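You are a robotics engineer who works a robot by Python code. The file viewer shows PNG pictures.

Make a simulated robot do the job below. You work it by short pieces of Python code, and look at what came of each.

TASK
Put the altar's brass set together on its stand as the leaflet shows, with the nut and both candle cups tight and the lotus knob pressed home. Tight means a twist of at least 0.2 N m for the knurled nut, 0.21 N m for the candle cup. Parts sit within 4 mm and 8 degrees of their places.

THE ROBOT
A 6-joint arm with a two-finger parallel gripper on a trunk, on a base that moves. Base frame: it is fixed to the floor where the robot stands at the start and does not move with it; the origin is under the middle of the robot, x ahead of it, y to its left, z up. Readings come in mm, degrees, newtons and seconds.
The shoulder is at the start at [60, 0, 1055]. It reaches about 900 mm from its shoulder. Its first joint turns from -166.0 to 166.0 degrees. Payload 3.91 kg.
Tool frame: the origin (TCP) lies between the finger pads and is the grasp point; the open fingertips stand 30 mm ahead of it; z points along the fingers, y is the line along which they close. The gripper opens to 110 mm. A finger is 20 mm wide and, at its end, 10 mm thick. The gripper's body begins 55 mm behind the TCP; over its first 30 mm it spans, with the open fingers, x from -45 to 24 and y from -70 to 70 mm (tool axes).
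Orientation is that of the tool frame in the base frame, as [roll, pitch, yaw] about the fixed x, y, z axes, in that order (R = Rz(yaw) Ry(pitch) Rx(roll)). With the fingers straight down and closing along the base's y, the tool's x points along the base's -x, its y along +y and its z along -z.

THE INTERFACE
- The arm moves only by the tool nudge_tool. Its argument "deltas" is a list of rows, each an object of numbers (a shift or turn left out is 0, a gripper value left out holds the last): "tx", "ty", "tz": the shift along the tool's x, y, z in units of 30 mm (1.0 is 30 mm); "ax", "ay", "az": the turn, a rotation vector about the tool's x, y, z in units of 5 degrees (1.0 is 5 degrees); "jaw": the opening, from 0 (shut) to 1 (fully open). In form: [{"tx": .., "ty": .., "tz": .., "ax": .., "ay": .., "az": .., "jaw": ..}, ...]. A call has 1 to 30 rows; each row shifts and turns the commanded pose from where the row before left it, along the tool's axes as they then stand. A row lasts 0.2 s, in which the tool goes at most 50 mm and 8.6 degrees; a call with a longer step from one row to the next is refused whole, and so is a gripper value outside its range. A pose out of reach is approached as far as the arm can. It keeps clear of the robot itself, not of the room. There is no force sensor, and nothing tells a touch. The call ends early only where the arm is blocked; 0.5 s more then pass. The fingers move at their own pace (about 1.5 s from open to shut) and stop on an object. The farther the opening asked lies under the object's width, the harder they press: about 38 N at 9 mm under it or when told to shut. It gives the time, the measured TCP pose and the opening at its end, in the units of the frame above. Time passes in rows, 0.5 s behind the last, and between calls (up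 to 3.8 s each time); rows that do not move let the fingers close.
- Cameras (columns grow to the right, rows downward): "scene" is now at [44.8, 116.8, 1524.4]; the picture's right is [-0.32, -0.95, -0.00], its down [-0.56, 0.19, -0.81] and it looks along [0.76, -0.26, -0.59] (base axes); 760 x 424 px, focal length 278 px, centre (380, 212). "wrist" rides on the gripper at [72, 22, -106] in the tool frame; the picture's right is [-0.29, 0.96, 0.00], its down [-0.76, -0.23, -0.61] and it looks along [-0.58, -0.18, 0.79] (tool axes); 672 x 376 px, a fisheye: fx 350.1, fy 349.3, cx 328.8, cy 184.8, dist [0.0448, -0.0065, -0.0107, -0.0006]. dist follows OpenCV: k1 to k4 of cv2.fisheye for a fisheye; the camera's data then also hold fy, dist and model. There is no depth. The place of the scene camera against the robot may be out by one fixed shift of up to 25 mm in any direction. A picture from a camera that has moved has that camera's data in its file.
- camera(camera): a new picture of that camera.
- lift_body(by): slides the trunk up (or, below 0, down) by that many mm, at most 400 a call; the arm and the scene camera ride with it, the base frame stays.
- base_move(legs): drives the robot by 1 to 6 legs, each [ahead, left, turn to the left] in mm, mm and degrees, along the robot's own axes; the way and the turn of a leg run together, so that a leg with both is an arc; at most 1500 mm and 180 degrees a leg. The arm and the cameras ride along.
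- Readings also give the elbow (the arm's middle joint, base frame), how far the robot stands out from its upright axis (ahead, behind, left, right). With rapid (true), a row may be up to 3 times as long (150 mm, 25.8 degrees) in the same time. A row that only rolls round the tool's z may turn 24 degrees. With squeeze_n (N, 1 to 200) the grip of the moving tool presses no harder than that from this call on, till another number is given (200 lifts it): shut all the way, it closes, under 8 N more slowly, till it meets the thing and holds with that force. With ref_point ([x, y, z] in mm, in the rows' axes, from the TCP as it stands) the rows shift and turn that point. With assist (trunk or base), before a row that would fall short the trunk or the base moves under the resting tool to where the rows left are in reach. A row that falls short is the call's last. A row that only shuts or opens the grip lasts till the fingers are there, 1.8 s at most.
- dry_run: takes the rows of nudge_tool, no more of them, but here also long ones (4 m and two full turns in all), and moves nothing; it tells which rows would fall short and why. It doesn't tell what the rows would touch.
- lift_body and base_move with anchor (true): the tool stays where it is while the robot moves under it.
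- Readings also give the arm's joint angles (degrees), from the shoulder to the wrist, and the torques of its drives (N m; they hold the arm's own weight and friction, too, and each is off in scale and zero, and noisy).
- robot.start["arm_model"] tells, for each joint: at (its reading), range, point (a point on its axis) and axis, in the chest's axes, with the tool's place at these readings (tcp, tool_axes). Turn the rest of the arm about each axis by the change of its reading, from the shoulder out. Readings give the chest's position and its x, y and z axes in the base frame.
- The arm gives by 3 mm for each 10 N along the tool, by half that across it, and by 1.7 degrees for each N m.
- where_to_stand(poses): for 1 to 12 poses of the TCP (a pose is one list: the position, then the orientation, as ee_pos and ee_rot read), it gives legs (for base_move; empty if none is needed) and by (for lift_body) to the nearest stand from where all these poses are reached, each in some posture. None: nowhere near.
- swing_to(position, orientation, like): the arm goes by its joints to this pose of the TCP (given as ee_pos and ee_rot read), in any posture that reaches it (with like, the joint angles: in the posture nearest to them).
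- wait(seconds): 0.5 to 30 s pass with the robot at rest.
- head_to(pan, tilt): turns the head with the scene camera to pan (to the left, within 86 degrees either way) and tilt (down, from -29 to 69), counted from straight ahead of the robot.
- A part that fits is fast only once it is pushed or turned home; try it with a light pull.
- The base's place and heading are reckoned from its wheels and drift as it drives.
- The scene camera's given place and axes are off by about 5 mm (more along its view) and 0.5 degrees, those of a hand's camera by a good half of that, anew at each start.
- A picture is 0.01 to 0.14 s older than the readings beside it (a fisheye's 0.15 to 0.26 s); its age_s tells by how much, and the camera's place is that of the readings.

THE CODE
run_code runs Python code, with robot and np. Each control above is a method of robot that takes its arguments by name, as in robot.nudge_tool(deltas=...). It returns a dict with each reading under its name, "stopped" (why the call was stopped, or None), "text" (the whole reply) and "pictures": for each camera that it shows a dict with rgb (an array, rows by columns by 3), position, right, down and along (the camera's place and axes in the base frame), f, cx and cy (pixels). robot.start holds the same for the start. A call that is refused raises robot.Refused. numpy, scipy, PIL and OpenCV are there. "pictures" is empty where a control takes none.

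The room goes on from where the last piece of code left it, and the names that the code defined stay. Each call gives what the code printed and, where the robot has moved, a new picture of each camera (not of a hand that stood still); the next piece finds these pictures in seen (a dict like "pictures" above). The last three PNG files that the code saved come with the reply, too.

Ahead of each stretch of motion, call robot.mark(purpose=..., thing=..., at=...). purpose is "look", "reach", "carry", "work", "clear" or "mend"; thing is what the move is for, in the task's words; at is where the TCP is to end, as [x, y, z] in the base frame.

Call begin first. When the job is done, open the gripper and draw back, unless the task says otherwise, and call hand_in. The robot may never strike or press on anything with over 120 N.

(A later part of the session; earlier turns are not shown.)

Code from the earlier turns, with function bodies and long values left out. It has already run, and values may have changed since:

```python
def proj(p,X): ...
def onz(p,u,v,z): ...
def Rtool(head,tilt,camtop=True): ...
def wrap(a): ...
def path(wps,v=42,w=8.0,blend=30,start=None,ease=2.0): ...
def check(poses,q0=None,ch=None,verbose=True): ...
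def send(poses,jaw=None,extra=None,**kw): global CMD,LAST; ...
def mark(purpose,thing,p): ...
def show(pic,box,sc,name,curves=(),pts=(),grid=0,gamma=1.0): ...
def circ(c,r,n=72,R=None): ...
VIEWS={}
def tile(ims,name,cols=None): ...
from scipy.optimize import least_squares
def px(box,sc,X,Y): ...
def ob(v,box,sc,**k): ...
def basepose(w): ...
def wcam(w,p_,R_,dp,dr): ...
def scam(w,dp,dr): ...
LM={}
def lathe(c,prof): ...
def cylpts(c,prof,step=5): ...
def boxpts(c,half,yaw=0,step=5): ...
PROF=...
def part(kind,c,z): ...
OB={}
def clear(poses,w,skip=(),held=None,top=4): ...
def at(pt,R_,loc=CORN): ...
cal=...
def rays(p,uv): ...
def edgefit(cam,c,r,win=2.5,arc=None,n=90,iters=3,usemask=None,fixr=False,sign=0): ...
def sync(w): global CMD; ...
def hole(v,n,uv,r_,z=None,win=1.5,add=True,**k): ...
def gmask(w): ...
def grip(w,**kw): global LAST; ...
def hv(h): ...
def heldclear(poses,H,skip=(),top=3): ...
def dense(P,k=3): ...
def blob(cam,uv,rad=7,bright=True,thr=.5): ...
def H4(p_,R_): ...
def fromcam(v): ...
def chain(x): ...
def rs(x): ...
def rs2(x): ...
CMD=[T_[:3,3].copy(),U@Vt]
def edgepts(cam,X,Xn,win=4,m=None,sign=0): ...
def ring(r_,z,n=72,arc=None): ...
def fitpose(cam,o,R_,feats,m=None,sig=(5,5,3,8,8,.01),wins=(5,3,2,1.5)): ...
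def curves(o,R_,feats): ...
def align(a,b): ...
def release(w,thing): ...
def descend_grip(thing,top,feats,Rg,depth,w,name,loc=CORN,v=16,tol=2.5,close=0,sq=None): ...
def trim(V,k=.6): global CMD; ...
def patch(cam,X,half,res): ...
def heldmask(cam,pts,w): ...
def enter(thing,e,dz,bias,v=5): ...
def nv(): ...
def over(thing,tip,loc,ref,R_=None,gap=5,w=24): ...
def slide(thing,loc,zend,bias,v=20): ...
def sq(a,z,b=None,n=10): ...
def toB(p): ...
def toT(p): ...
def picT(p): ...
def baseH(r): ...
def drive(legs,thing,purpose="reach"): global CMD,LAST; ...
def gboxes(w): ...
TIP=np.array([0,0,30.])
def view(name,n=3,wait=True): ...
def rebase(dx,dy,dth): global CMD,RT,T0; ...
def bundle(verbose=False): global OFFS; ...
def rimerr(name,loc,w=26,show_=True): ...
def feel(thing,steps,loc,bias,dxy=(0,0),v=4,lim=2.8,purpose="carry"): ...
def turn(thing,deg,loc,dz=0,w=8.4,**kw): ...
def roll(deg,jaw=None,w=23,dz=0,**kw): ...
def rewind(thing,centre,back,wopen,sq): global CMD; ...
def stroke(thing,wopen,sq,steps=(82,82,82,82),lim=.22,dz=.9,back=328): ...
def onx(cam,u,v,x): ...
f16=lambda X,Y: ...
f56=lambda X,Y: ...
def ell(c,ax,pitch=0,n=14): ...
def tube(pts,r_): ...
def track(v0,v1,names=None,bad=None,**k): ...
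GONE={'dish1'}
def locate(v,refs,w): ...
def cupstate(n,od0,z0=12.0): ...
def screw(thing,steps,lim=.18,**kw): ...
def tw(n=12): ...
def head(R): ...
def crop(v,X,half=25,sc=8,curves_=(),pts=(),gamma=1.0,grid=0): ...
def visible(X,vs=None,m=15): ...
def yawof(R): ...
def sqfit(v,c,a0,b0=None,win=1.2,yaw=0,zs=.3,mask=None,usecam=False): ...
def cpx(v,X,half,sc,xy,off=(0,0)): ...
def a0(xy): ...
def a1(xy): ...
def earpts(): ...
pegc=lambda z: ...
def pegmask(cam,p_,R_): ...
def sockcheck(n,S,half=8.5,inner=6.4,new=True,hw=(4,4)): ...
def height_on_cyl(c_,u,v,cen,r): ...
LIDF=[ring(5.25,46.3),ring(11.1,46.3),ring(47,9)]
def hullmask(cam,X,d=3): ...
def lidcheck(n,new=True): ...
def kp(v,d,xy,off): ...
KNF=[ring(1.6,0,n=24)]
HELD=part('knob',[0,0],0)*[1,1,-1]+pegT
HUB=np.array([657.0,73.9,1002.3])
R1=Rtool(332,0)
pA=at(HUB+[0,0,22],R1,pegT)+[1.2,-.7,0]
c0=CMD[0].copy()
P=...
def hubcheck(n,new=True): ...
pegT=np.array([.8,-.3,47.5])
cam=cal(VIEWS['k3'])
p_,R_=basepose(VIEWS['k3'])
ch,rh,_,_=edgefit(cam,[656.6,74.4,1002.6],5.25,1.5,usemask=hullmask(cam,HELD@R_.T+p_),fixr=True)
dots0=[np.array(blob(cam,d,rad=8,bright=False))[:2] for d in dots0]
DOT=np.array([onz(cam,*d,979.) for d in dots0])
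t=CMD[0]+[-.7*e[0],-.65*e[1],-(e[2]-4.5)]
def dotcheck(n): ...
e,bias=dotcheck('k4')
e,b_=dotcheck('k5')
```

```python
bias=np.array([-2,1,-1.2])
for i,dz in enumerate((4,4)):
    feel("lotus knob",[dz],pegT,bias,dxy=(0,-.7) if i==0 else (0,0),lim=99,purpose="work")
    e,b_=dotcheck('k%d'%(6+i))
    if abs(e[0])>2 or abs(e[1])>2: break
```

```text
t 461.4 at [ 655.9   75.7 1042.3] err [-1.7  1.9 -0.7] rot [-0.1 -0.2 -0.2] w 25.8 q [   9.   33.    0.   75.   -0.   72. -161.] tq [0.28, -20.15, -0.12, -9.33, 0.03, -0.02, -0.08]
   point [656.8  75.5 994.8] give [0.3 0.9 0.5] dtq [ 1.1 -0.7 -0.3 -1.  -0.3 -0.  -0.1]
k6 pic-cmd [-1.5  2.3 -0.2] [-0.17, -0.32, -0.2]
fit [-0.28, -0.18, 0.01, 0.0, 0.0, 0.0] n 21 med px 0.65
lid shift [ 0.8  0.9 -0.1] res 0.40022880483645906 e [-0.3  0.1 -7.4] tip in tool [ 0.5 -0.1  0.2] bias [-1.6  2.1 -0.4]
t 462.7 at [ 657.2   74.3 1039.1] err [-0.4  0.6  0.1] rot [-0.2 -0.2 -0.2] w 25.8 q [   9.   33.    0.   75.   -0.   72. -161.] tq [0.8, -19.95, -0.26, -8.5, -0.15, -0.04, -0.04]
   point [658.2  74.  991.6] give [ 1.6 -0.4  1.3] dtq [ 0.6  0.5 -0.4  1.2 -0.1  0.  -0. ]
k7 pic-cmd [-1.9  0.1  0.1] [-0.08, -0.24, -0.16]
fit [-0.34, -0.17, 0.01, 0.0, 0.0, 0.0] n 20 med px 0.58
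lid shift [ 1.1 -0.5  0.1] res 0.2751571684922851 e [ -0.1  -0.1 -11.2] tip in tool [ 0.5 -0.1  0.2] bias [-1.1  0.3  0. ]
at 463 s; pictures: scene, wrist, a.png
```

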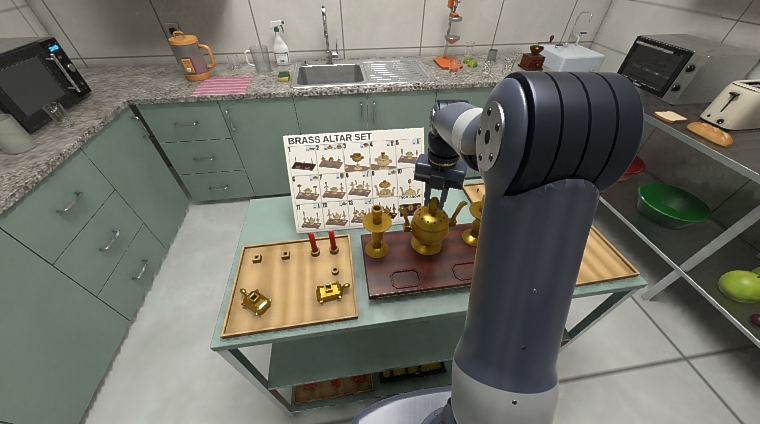

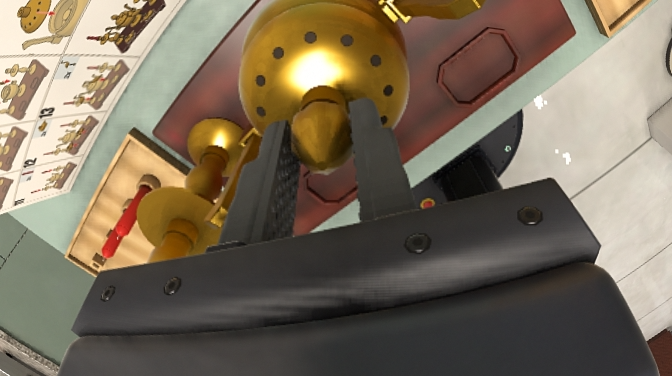

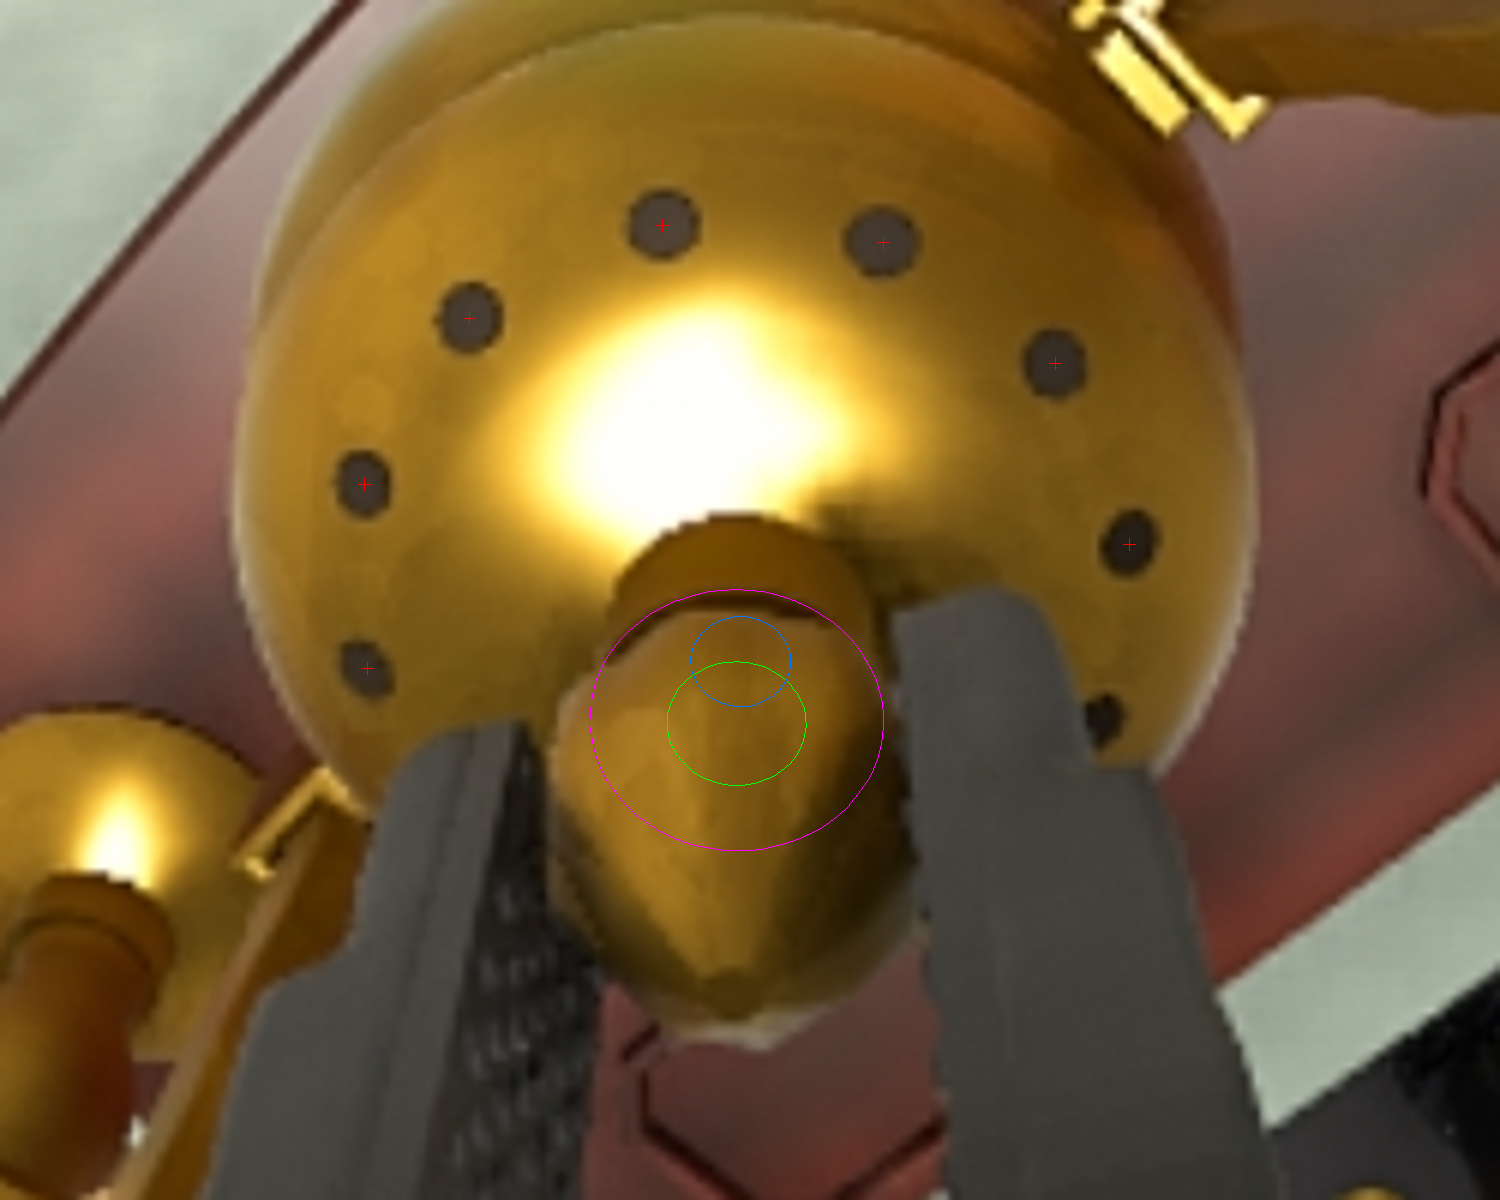

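```python
for i,dz in enumerate((4,4)):
    feel("lotus knob",[dz],pegT,bias,lim=99,purpose="work")
    e,b_=dotcheck('k%d'%(8+i))
    if abs(e[0])>2 or abs(e[1])>2: break
```

```text
t 463.8 at [ 655.6   75.4 1038.1] err [-1.9  1.6  3.1] rot [-0.2 -0.2 -0.1] w 25.8 q [   9.   33.    0.   75.   -0.   72. -161.] tq [0.66, -16.34, -0.12, -5.68, -0.26, -0.06, -0.07]
   point [656.7  75.1 990.6] give [0.1 0.6 4.3] dtq [ 0.3  4.2 -0.1  2.9 -0.1 -0.1 -0. ]
k8 pic-cmd [-2.6 -0.2  2.1] [-0.29, -0.23, -0.24]
fit [-0.23, -0.15, 0.01, 0.0, 0.0, 0.0] n 20 med px 0.66
lid shift [-0.3 -0.6  0.2] res 0.25020617218764585 e [  0.1   0.2 -12.7] tip in tool [ 0.6 -0.2  0.2] bias [-2.2  0.7  2.6]
t 464.9 at [ 655.6   75.4 1038.1] err [-1.9  1.6  7.1] rot [-0.2 -0.2 -0.3] w 25.8 q [   9.   33.    0.   75.   -0.   72. -161.] tq [0.65, -11.9, -0.13, -3.65, -0.34, -0.17, -0.01]
   point [656.7  75.1 990.6] give [0.1 0.6 8.3] dtq [-0.1  5.4 -0.1  2.8 -0.1 -0.2  0.1]
k9 pic-cmd [-2.6 -0.3  6. ] [-0.3, -0.29, -0.22]
fit [-0.25, -0.15, 0.01, 0.0, 0.0, -0.0] n 20 med px 0.62
lid shift [-0.3 -0.6  0.2] res 0.18553243124718932 e [  0.2   0.3 -12.7] tip in tool [ 0.6 -0.1  0.2] bias [-2.2  0.7  6.6]
at 465 s; pictures: scene, wrist, a.png
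```

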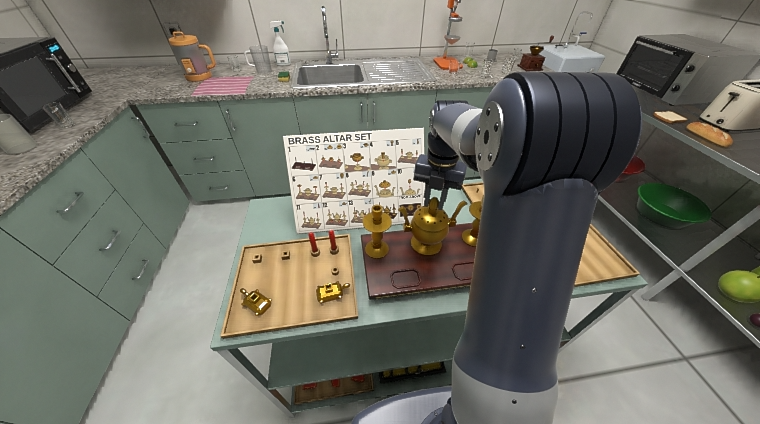

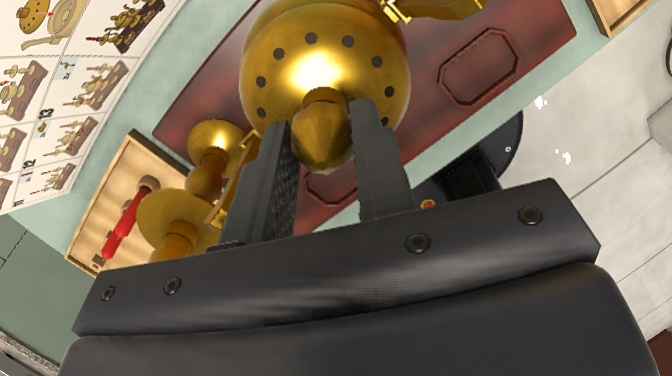

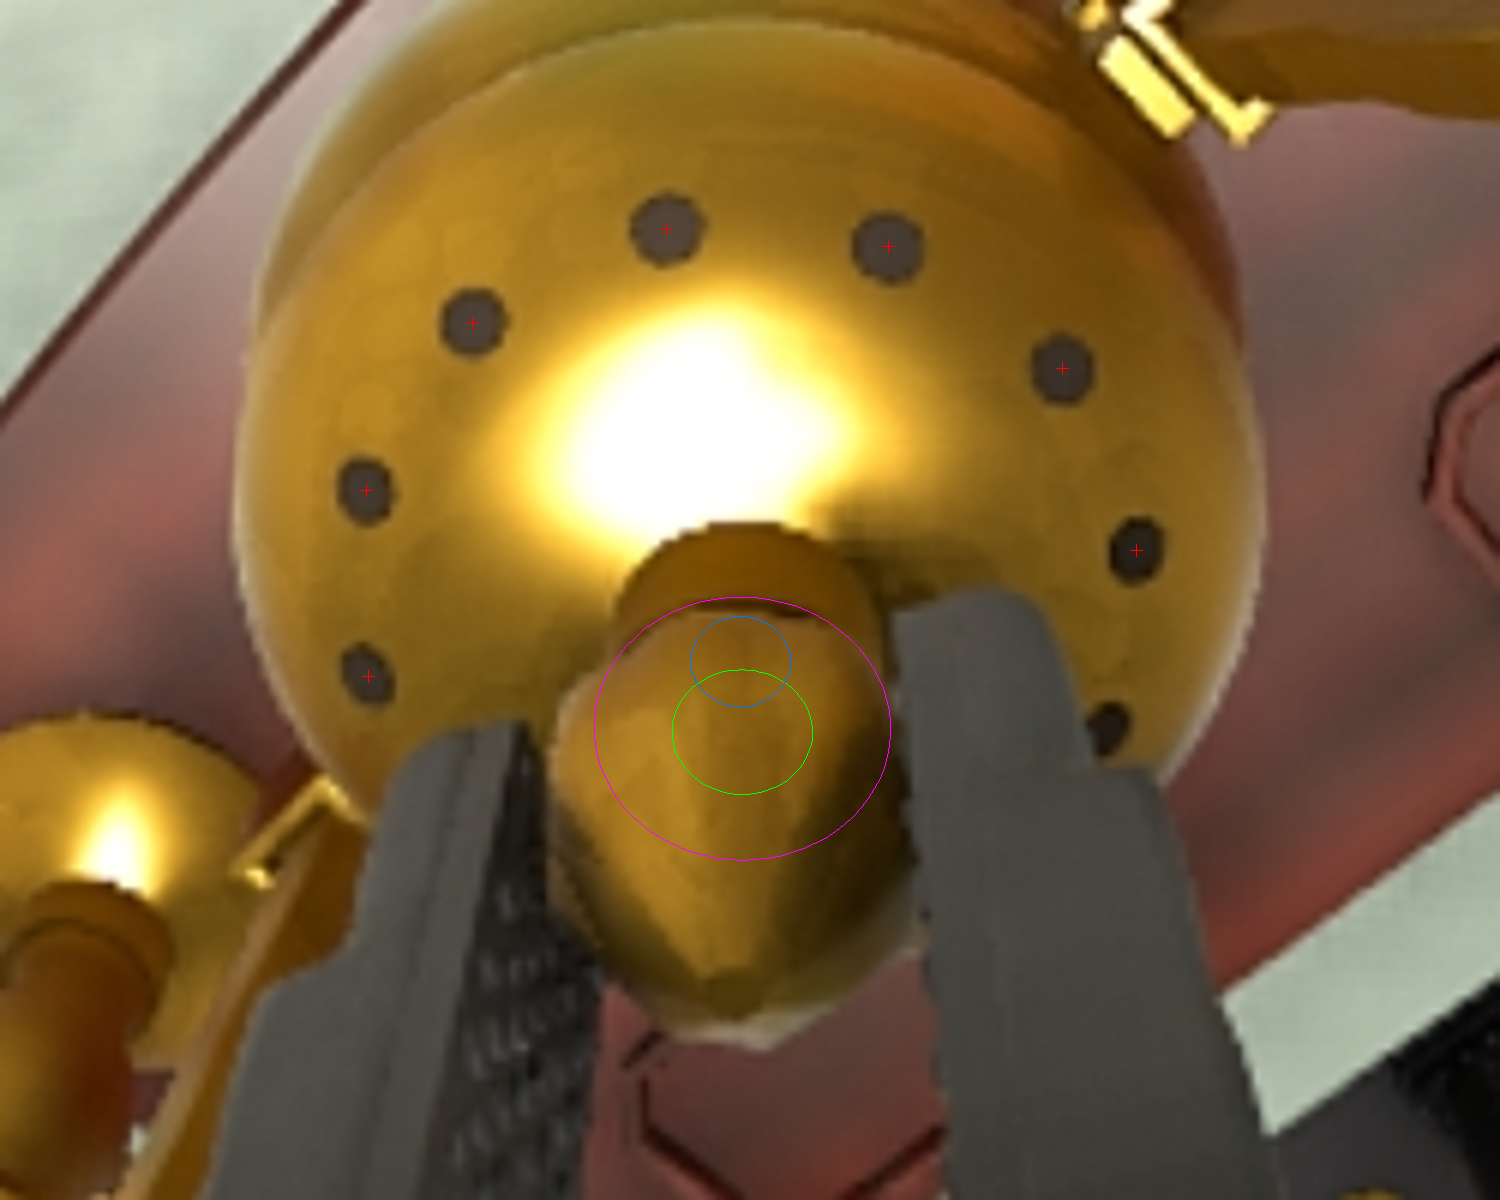

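```python
feel("lotus knob",[5.5],pegT,bias,lim=99,purpose="work")
e,b_=dotcheck('k10')
```

```text
t 466.2 at [ 655.4   75.4 1038. ] err [-2.1  1.6 12.5] rot [-0.3 -0.8 -0.1] w 25.8 q [   9.   33.    0.   75.   -0.   71. -161.] tq [1.12, -4.82, -0.05, 2.97, -0.18, 0.08, -0.08]
   point [657.   75.  990.5] give [-0.1  0.6 13.7] dtq [ 0.3  8.3 -0.1  6.6  0.1  0.2  0. ]
k10 pic-cmd [-1.8  1.4 13.4] [-0.34, -0.9, -0.26]
fit [-0.19, -0.2, 0.01, 0.0, 0.0, -0.0] n 20 med px 0.67
lid shift [0.3 0.2 1.2] res 0.23340657297367784 e [  0.4   0.2 -12.8] tip in tool [ 0.6 -0.1  0.2] bias [-2.   1.5 13. ]
at 467 s; pictures: scene, wrist, a.png
```

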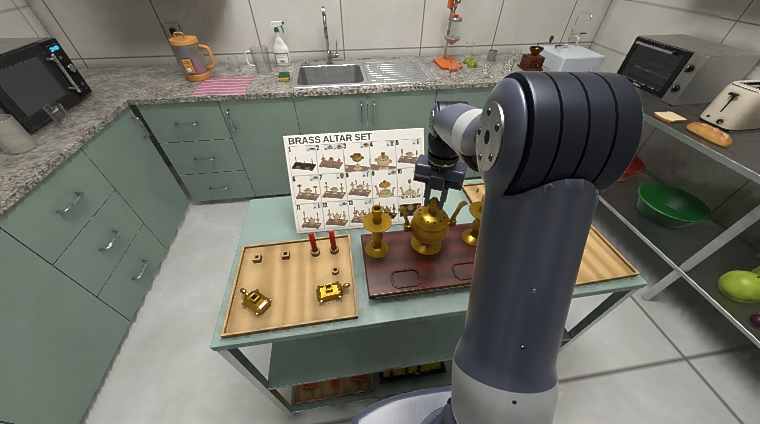

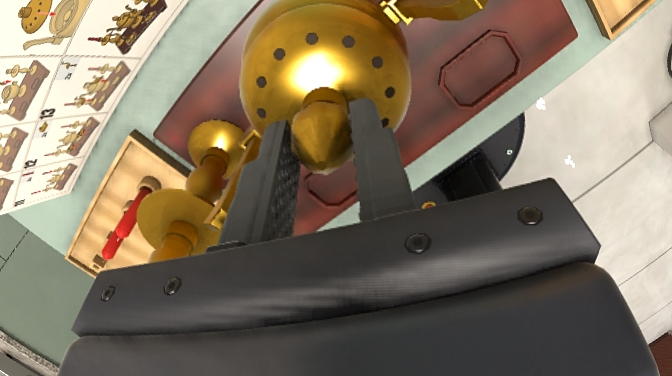

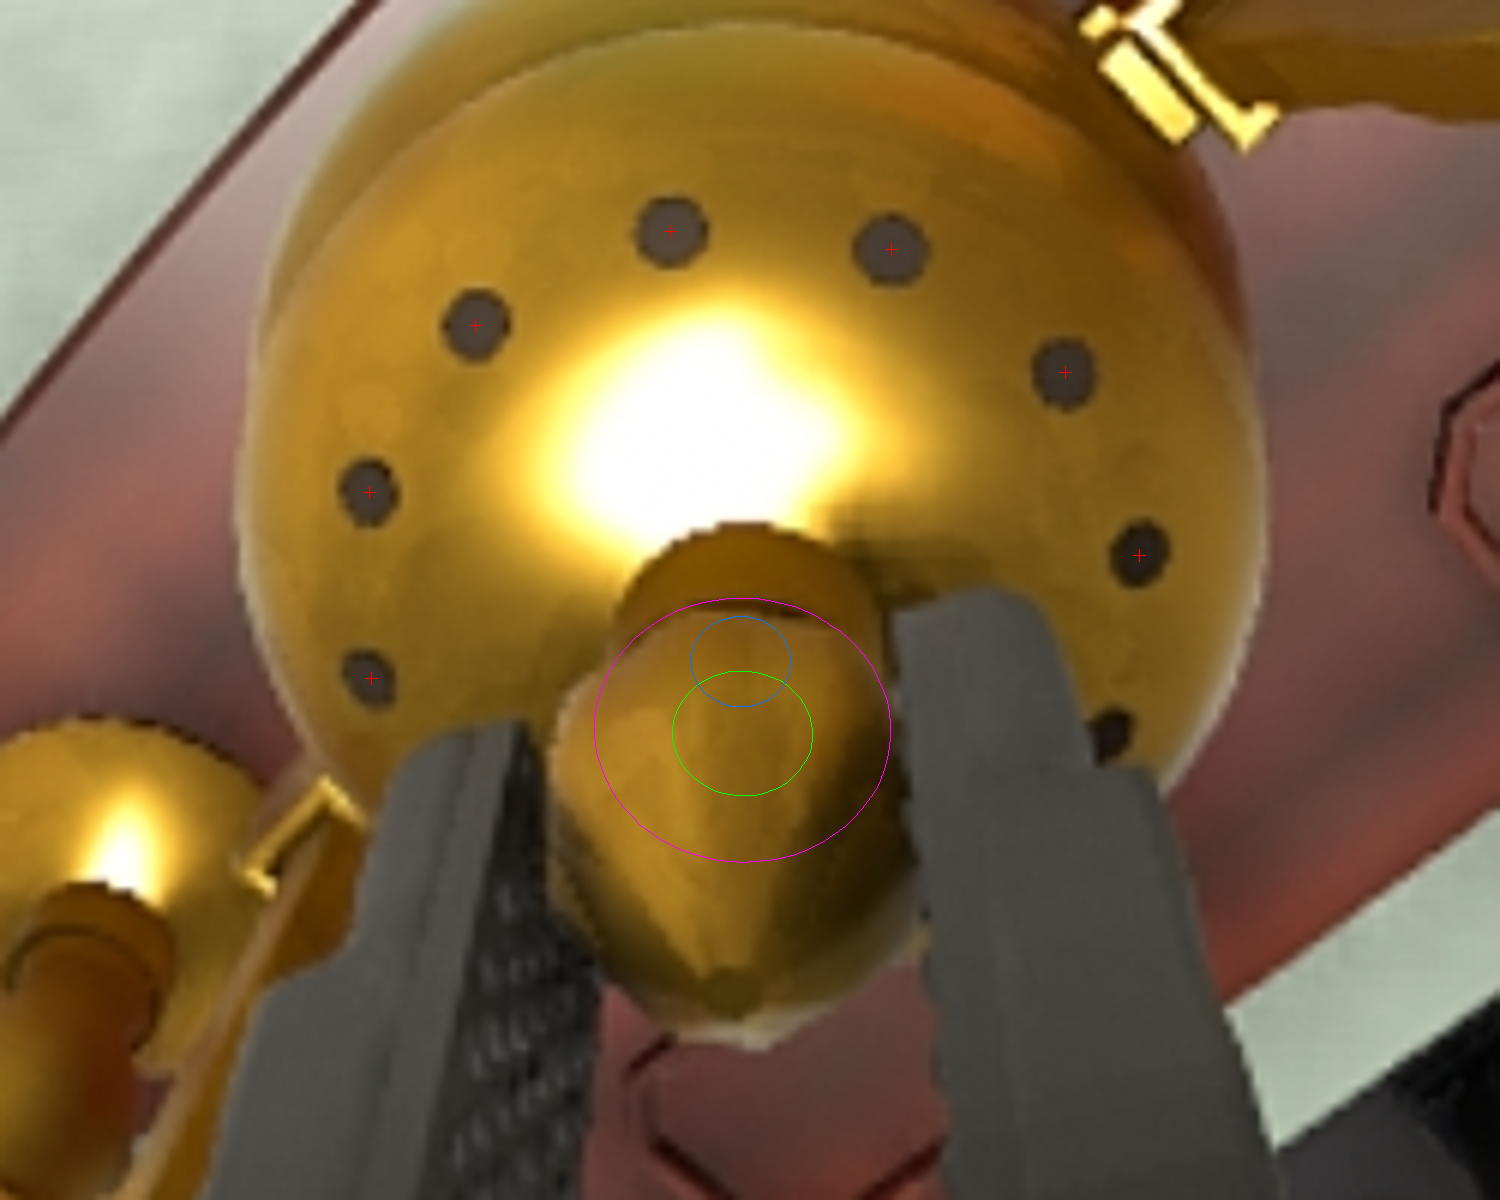

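```python
feel("lotus knob",[-17],pegT,bias,lim=99,v=8,purpose="work")
V=view('k11');cam=cal(V);p_,R_=basepose(V)
uv10=np.array([np.array(blob(cal(VIEWS['k10']),u,rad=9,bright=False))[:2] for u in proj(cal(VIEWS['k10']),DOT+[.3,.2,1.2])])
uv11=np.array([np.array(blob(cam,u,rad=9,bright=False))[:2] for u in uv10]);print((uv11-uv10).round(1),p_)
tile([show(cal(VIEWS[v]),(220,0,440,180),4,None,grid=20) for v in ('k9','k11')],'a.png')
```

```text
t 467.8 at [ 655.8   74.6 1040.7] err [-1.7  0.8 -1.8] rot [-0.1 -0.  -0.2] w 25.8 q [   9.   33.    0.   74.   -0.   72. -161.] tq [0.13, -22.43, 0.07, -10.82, -0.04, -0.2, -0.03]
   point [656.7  74.4 993.2] give [ 0.3 -0.2 -0.6] dtq [ -0.9 -17.3   0.2 -13.3   0.3  -0.4   0. ]
k11 pic-cmd [-1.8  0.4 -1.9] [-0.19, -0.06, -0.15]
[[-0.1  0.1]
 [ 0.1  0.1]
 [ 0.  -0.1]
 [ 0.  -0.3]
 [-0.1 -0.2]
 [-0.2 -0.3]
 [-0.1 -0.4]] [ 655.9   74.4 1040.7]
at 468 s; pictures: scene, wrist, a.png
```

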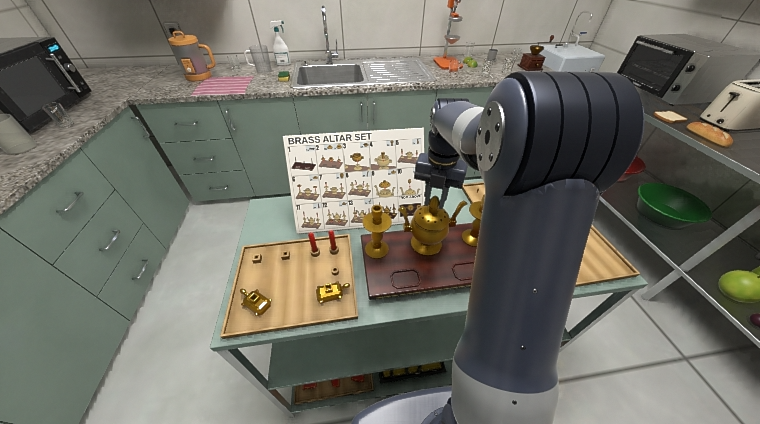

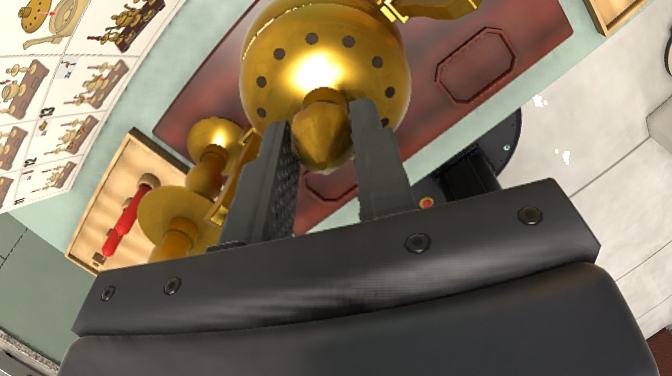

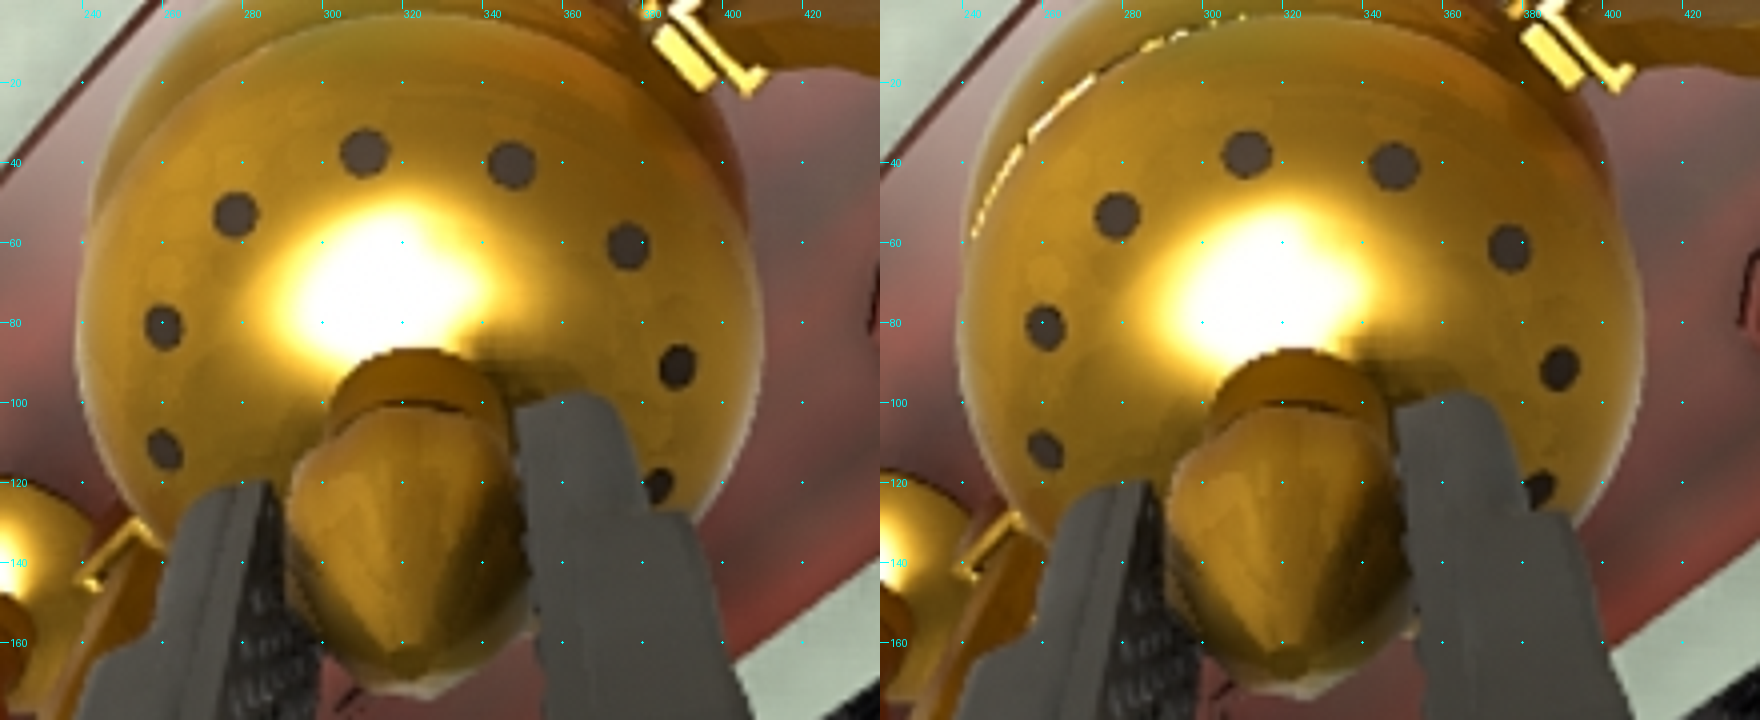

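```python
feel("lotus knob",[4.5],pegT,bias,lim=99,v=4,purpose="work")
e,b_=dotcheck('k12')
release(40,"lotus knob");HELD=None;OB['knob']=part('knob',HUB[:2],HUB[2]-12.7)
V=view('k13');cam=cal(V);p_,R_=basepose(V)
uv=np.array([np.array(blob(cam,u,rad=9,bright=False))[:2] for u in proj(cam,DOT)]);uv=np.array([np.array(blob(cam,u,rad=9,bright=False))[:2] for u in uv])
print('lid after release',least_squares(lambda x:(proj(cam,DOT+x)-uv).ravel()/.3,np.zeros(3),loss='soft_l1').x)
print(LM['can1'],LM['can2'],PROF.get('can'),PROF.keys())
C1=np.array([690,398,916.]);C2=np.array([690,343,916.])
prof=[(14,828),(14,843),(8,843),(8,908),(3.5,916)]
tile([crop(v,[690,370,875],100,4,lathe(C1,prof)+lathe(C2,prof)) for v in ['cb0','cb1','e0','ca0']],'a.png',2)
```

```text
t 469.2 at [ 657.2   74.1 1037.3] err [-0.3  0.4 -0.7] rot [-0.2 -0.1 -0.2] w 25.8 q [   9.   33.    0.   75.   -0.   72. -161.] tq [-0.1, -22.26, -0.34, -10.0, -0.05, -0.11, 0.04]
   point [658.2  73.9 989.8] give [ 1.7 -0.6  0.5] dtq [-0.1  0.4 -0.2  0.5 -0.1  0.1  0.1]
k12 pic-cmd [-0.6 -1.   0.4] [-0.22, -0.27, -0.06]
fit [-0.3, -0.15, 0.01, 0.0, 0.0, 0.0] n 20 med px 0.61
lid shift [ 1.1 -1.6  0.4] res 0.2640128430120683 e [  0.4   0.3 -12.7] tip in tool [ 0.5 -0.1  0.2] bias [-0.5 -0.4 -0.2]
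grip 39.9 None [-1.5  1.1  0.4] [-0.3, -19.33, -0.05, -9.32, 0.02, -0.05, -0.03]
k13 pic-cmd [-0.7 -0.6  0.9] [-0.24, -0.23, -0.06]
lid after release [ 0.6 -1.3  0.4]
[690.1 398.1 915.5] [690.2 343.2 916. ] [(14, 0), (14, 12), (8, 12), (8, 88), (0, 88)] dict_keys(['foot', 'bfoot', 'dish', 'stem', 'bowl', 'lid', 'nut', 'cup', 'can', 'knob'])
at 471 s; pictures: scene, wrist, a.png
```

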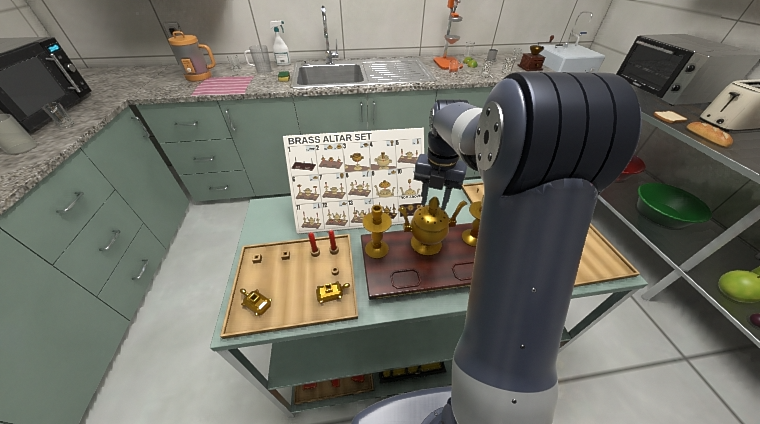

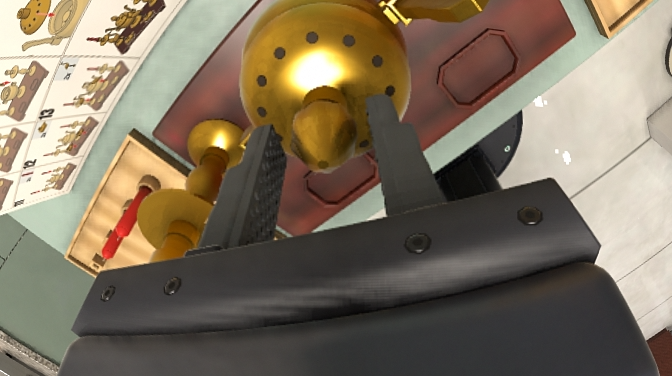

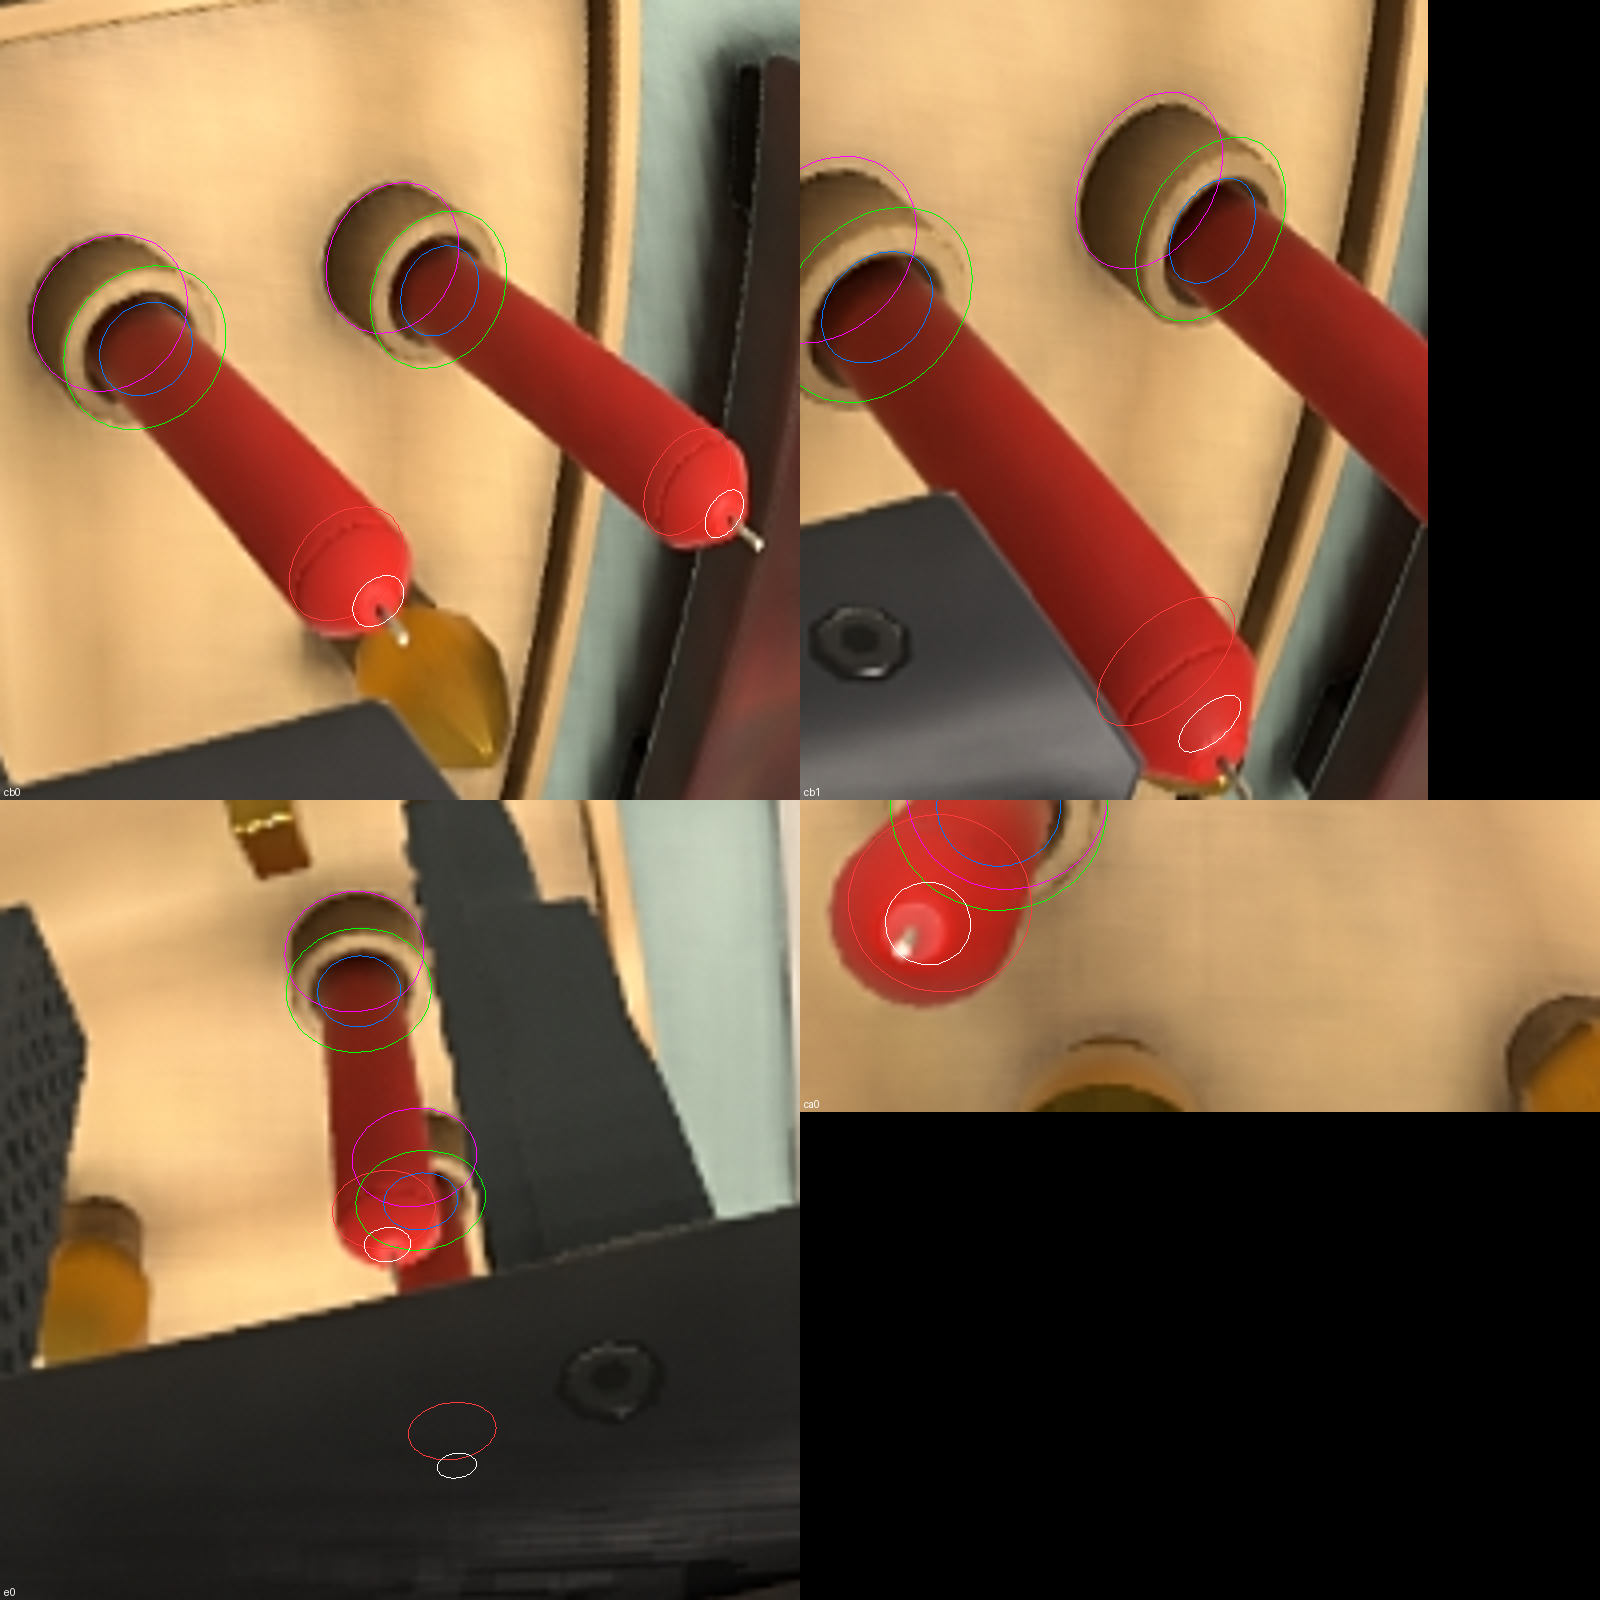

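```python
PROF['candle']=[(7.8,0),(7.8,83),(3,90),(.7,90),(.7,97)]
c0=CMD[0].copy();Rg=Rtool(358,0);C2=np.array([690.3,343.5,918.]);pB=at(C2+[0,0,20],Rg,TIP)
P=path([(c0+[0,0,60],CMD[1]),(np.array([655,230,1095.]),Rtool(346,0)),(pB+[-3,-4,105],Rg),(pB+[0,0,22],Rg),(pB,Rg)],v=42,blend=[22,50,35,12])
print(check(P),clear(P,34,[]))
g=at(np.r_[C2[:2],884.],Rg,TIP);print(clear(path([(g,Rg)],start=[pB,Rg]),34,['can2']))
mark("reach","candle",pB);send(P,jaw={5:34})
V=view('c0');cam=cal(V);p_,R_=basepose(V)
show(cam,(250,0,400,170),7,'a.png',lathe(C2,[(14,828),(14,843),(9.3,843),(7.8,911),(3,918)]),grid=10)
```

```text
rows 12 ik True margin [143.  71.  99.  57. 164.  33.  11.] maxstep [5. 4. 0. 5. 0. 6. 1.] end [ -21.   47.    0.   64.    0.   68. -158.]
clear [('knob', (3.2, 'tip', 0)), ('lid', (17.0, 'tip', 0)), ('can2', (23.8, 'tip', 11)), ('can1', (29.6, 'tip', 11))]
True 3.2
clear [('can1', (14.8, 'fing', 2)), ('dishL', (16.3, 'body', 2)), ('cupL', (40.1, 'body', 2)), ('stemL', (42.5, 'body', 2))]
14.8
t 473.6 at [689.3 345.  966.7] err [-1.   1.5 -1.3] rot [-0.3 -0.1 -0.2] w 33.7 q [ -21.   47.    0.   65.   -0.   68. -157.] tq [-0.46, -24.28, -0.23, -8.44, -0.02, -0.2, 0.01]
c0 pic-cmd [-2.   0.4 -0.2] [-0.3, -0.27, -0.33]
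at 474 s; pictures: scene, wrist, a.png
```

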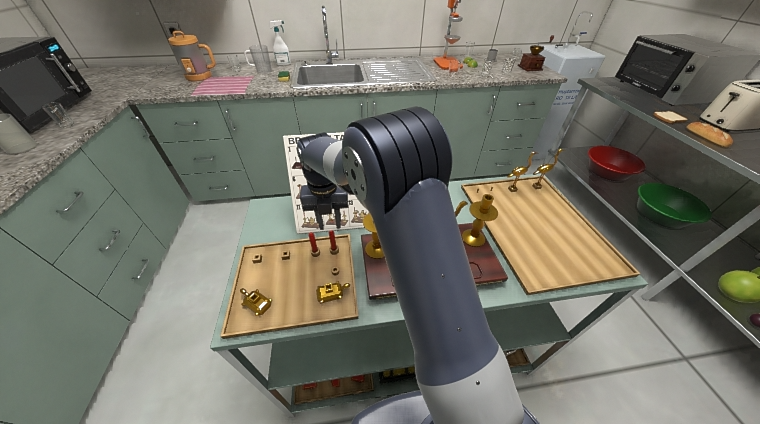

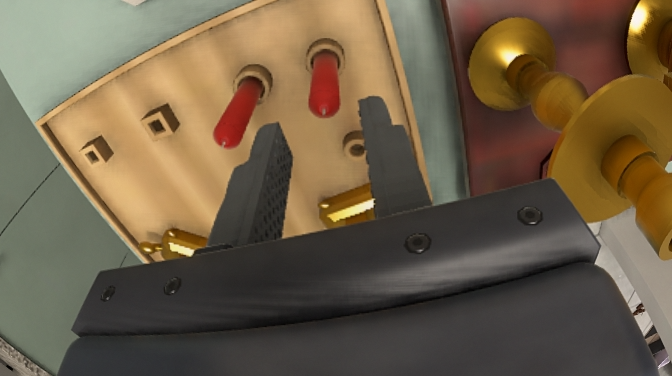

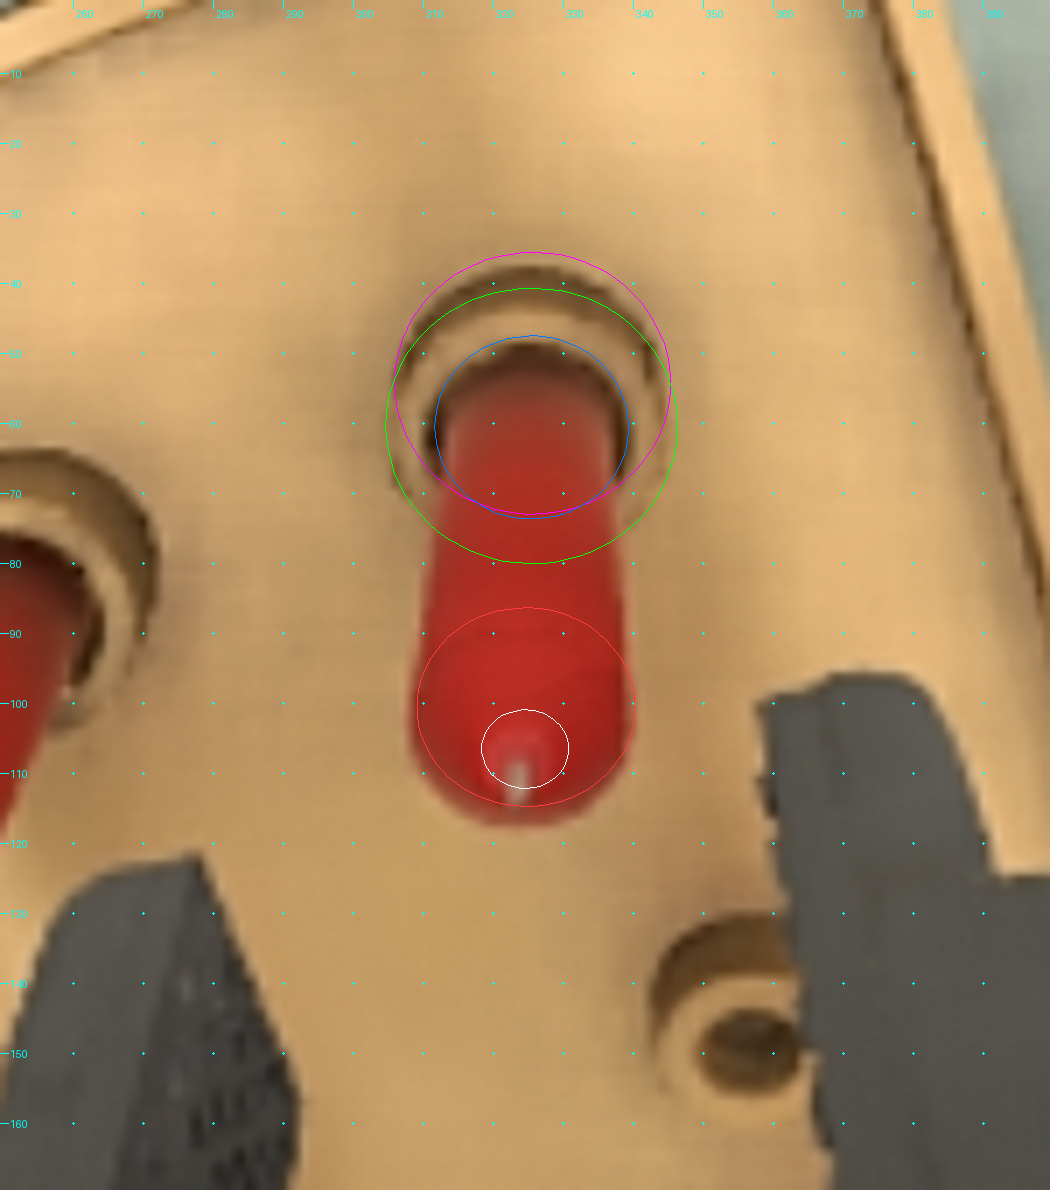

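```python
kb=onz(cam,357.8,130,828);print('knob holder',kb,[ (z,onz(cam,357.3,137.2,z).round(1).tolist()) for z in (839,841,843)])
RINGF=[ring(13.4,0,arc=(-75,105),n=40),ring(9.4,0,arc=(-75,105),n=30)]
o,_=fitpose(cam,np.r_[C2[:2],843],np.eye(3),RINGF,None,sig=(3,3,.2,.01,.01,.01),wins=(3,2,1.5));print(o)
C2[:2]=o[:2]
g=at(np.r_[C2[:2],884.],Rg,TIP)+[1.0,-.7,.8]
P=path([(g+[0,0,18],Rg),(g,Rg)],v=18,blend=8);assert check(P)
mark("reach","candle",g);send(P,jaw=30)
V=view('c1');cam=cal(V);p_,R_=basepose(V)
o,_=fitpose(cam,np.r_[C2[:2],843],np.eye(3),RINGF,None,sig=(3,3,.2,.01,.01,.01),wins=(4,3,2,1.5));hT=R_.T@(o-p_);print('ring in tool',hT)
show(cam,(250,30,400,210),7,'a.png',lathe(o,[(13.4,843),(9.4,843),(7.8,911),(3,918)]),grid=10)
```

```text
knob holder [623.8 339.4 828. ] [(839, [623.8, 340.6, 839.0]), (841, [625.0, 340.4, 841.0]), (843, [626.1, 340.2, 843.0])]
fit [-0.79, 1.06, 0.02, 0.0, -0.0, -0.0] n 70 med px 0.44
[689.5 344.6 843. ]
rows 5 ik True margin [143.  66.  99.  63. 164.  47.  14.] maxstep [0. 1. 0. 1. 0. 2. 1.] end [ -21.   52.    0.   67.    0.   62. -158.]
t 475.4 at [689.3 345.2 914.2] err [-1.2  1.4 -0.6] rot [-0.3 -0.1 -0.2] w 29.7 q [ -21.   51.    0.   67.   -0.   62. -157.] tq [0.02, -24.96, -0.28, -7.78, -0.01, -0.19, -0.05]
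c1 pic-cmd [-1.   1.5 -1. ] [-0.26, -0.19, -0.26]
fit [0.77, 0.26, 0.01, 0.0, -0.0, -0.0] n 70 med px 0.33
ring in tool [ 0.8  0.1 71. ]
at 476 s; pictures: scene, wrist, a.png
```

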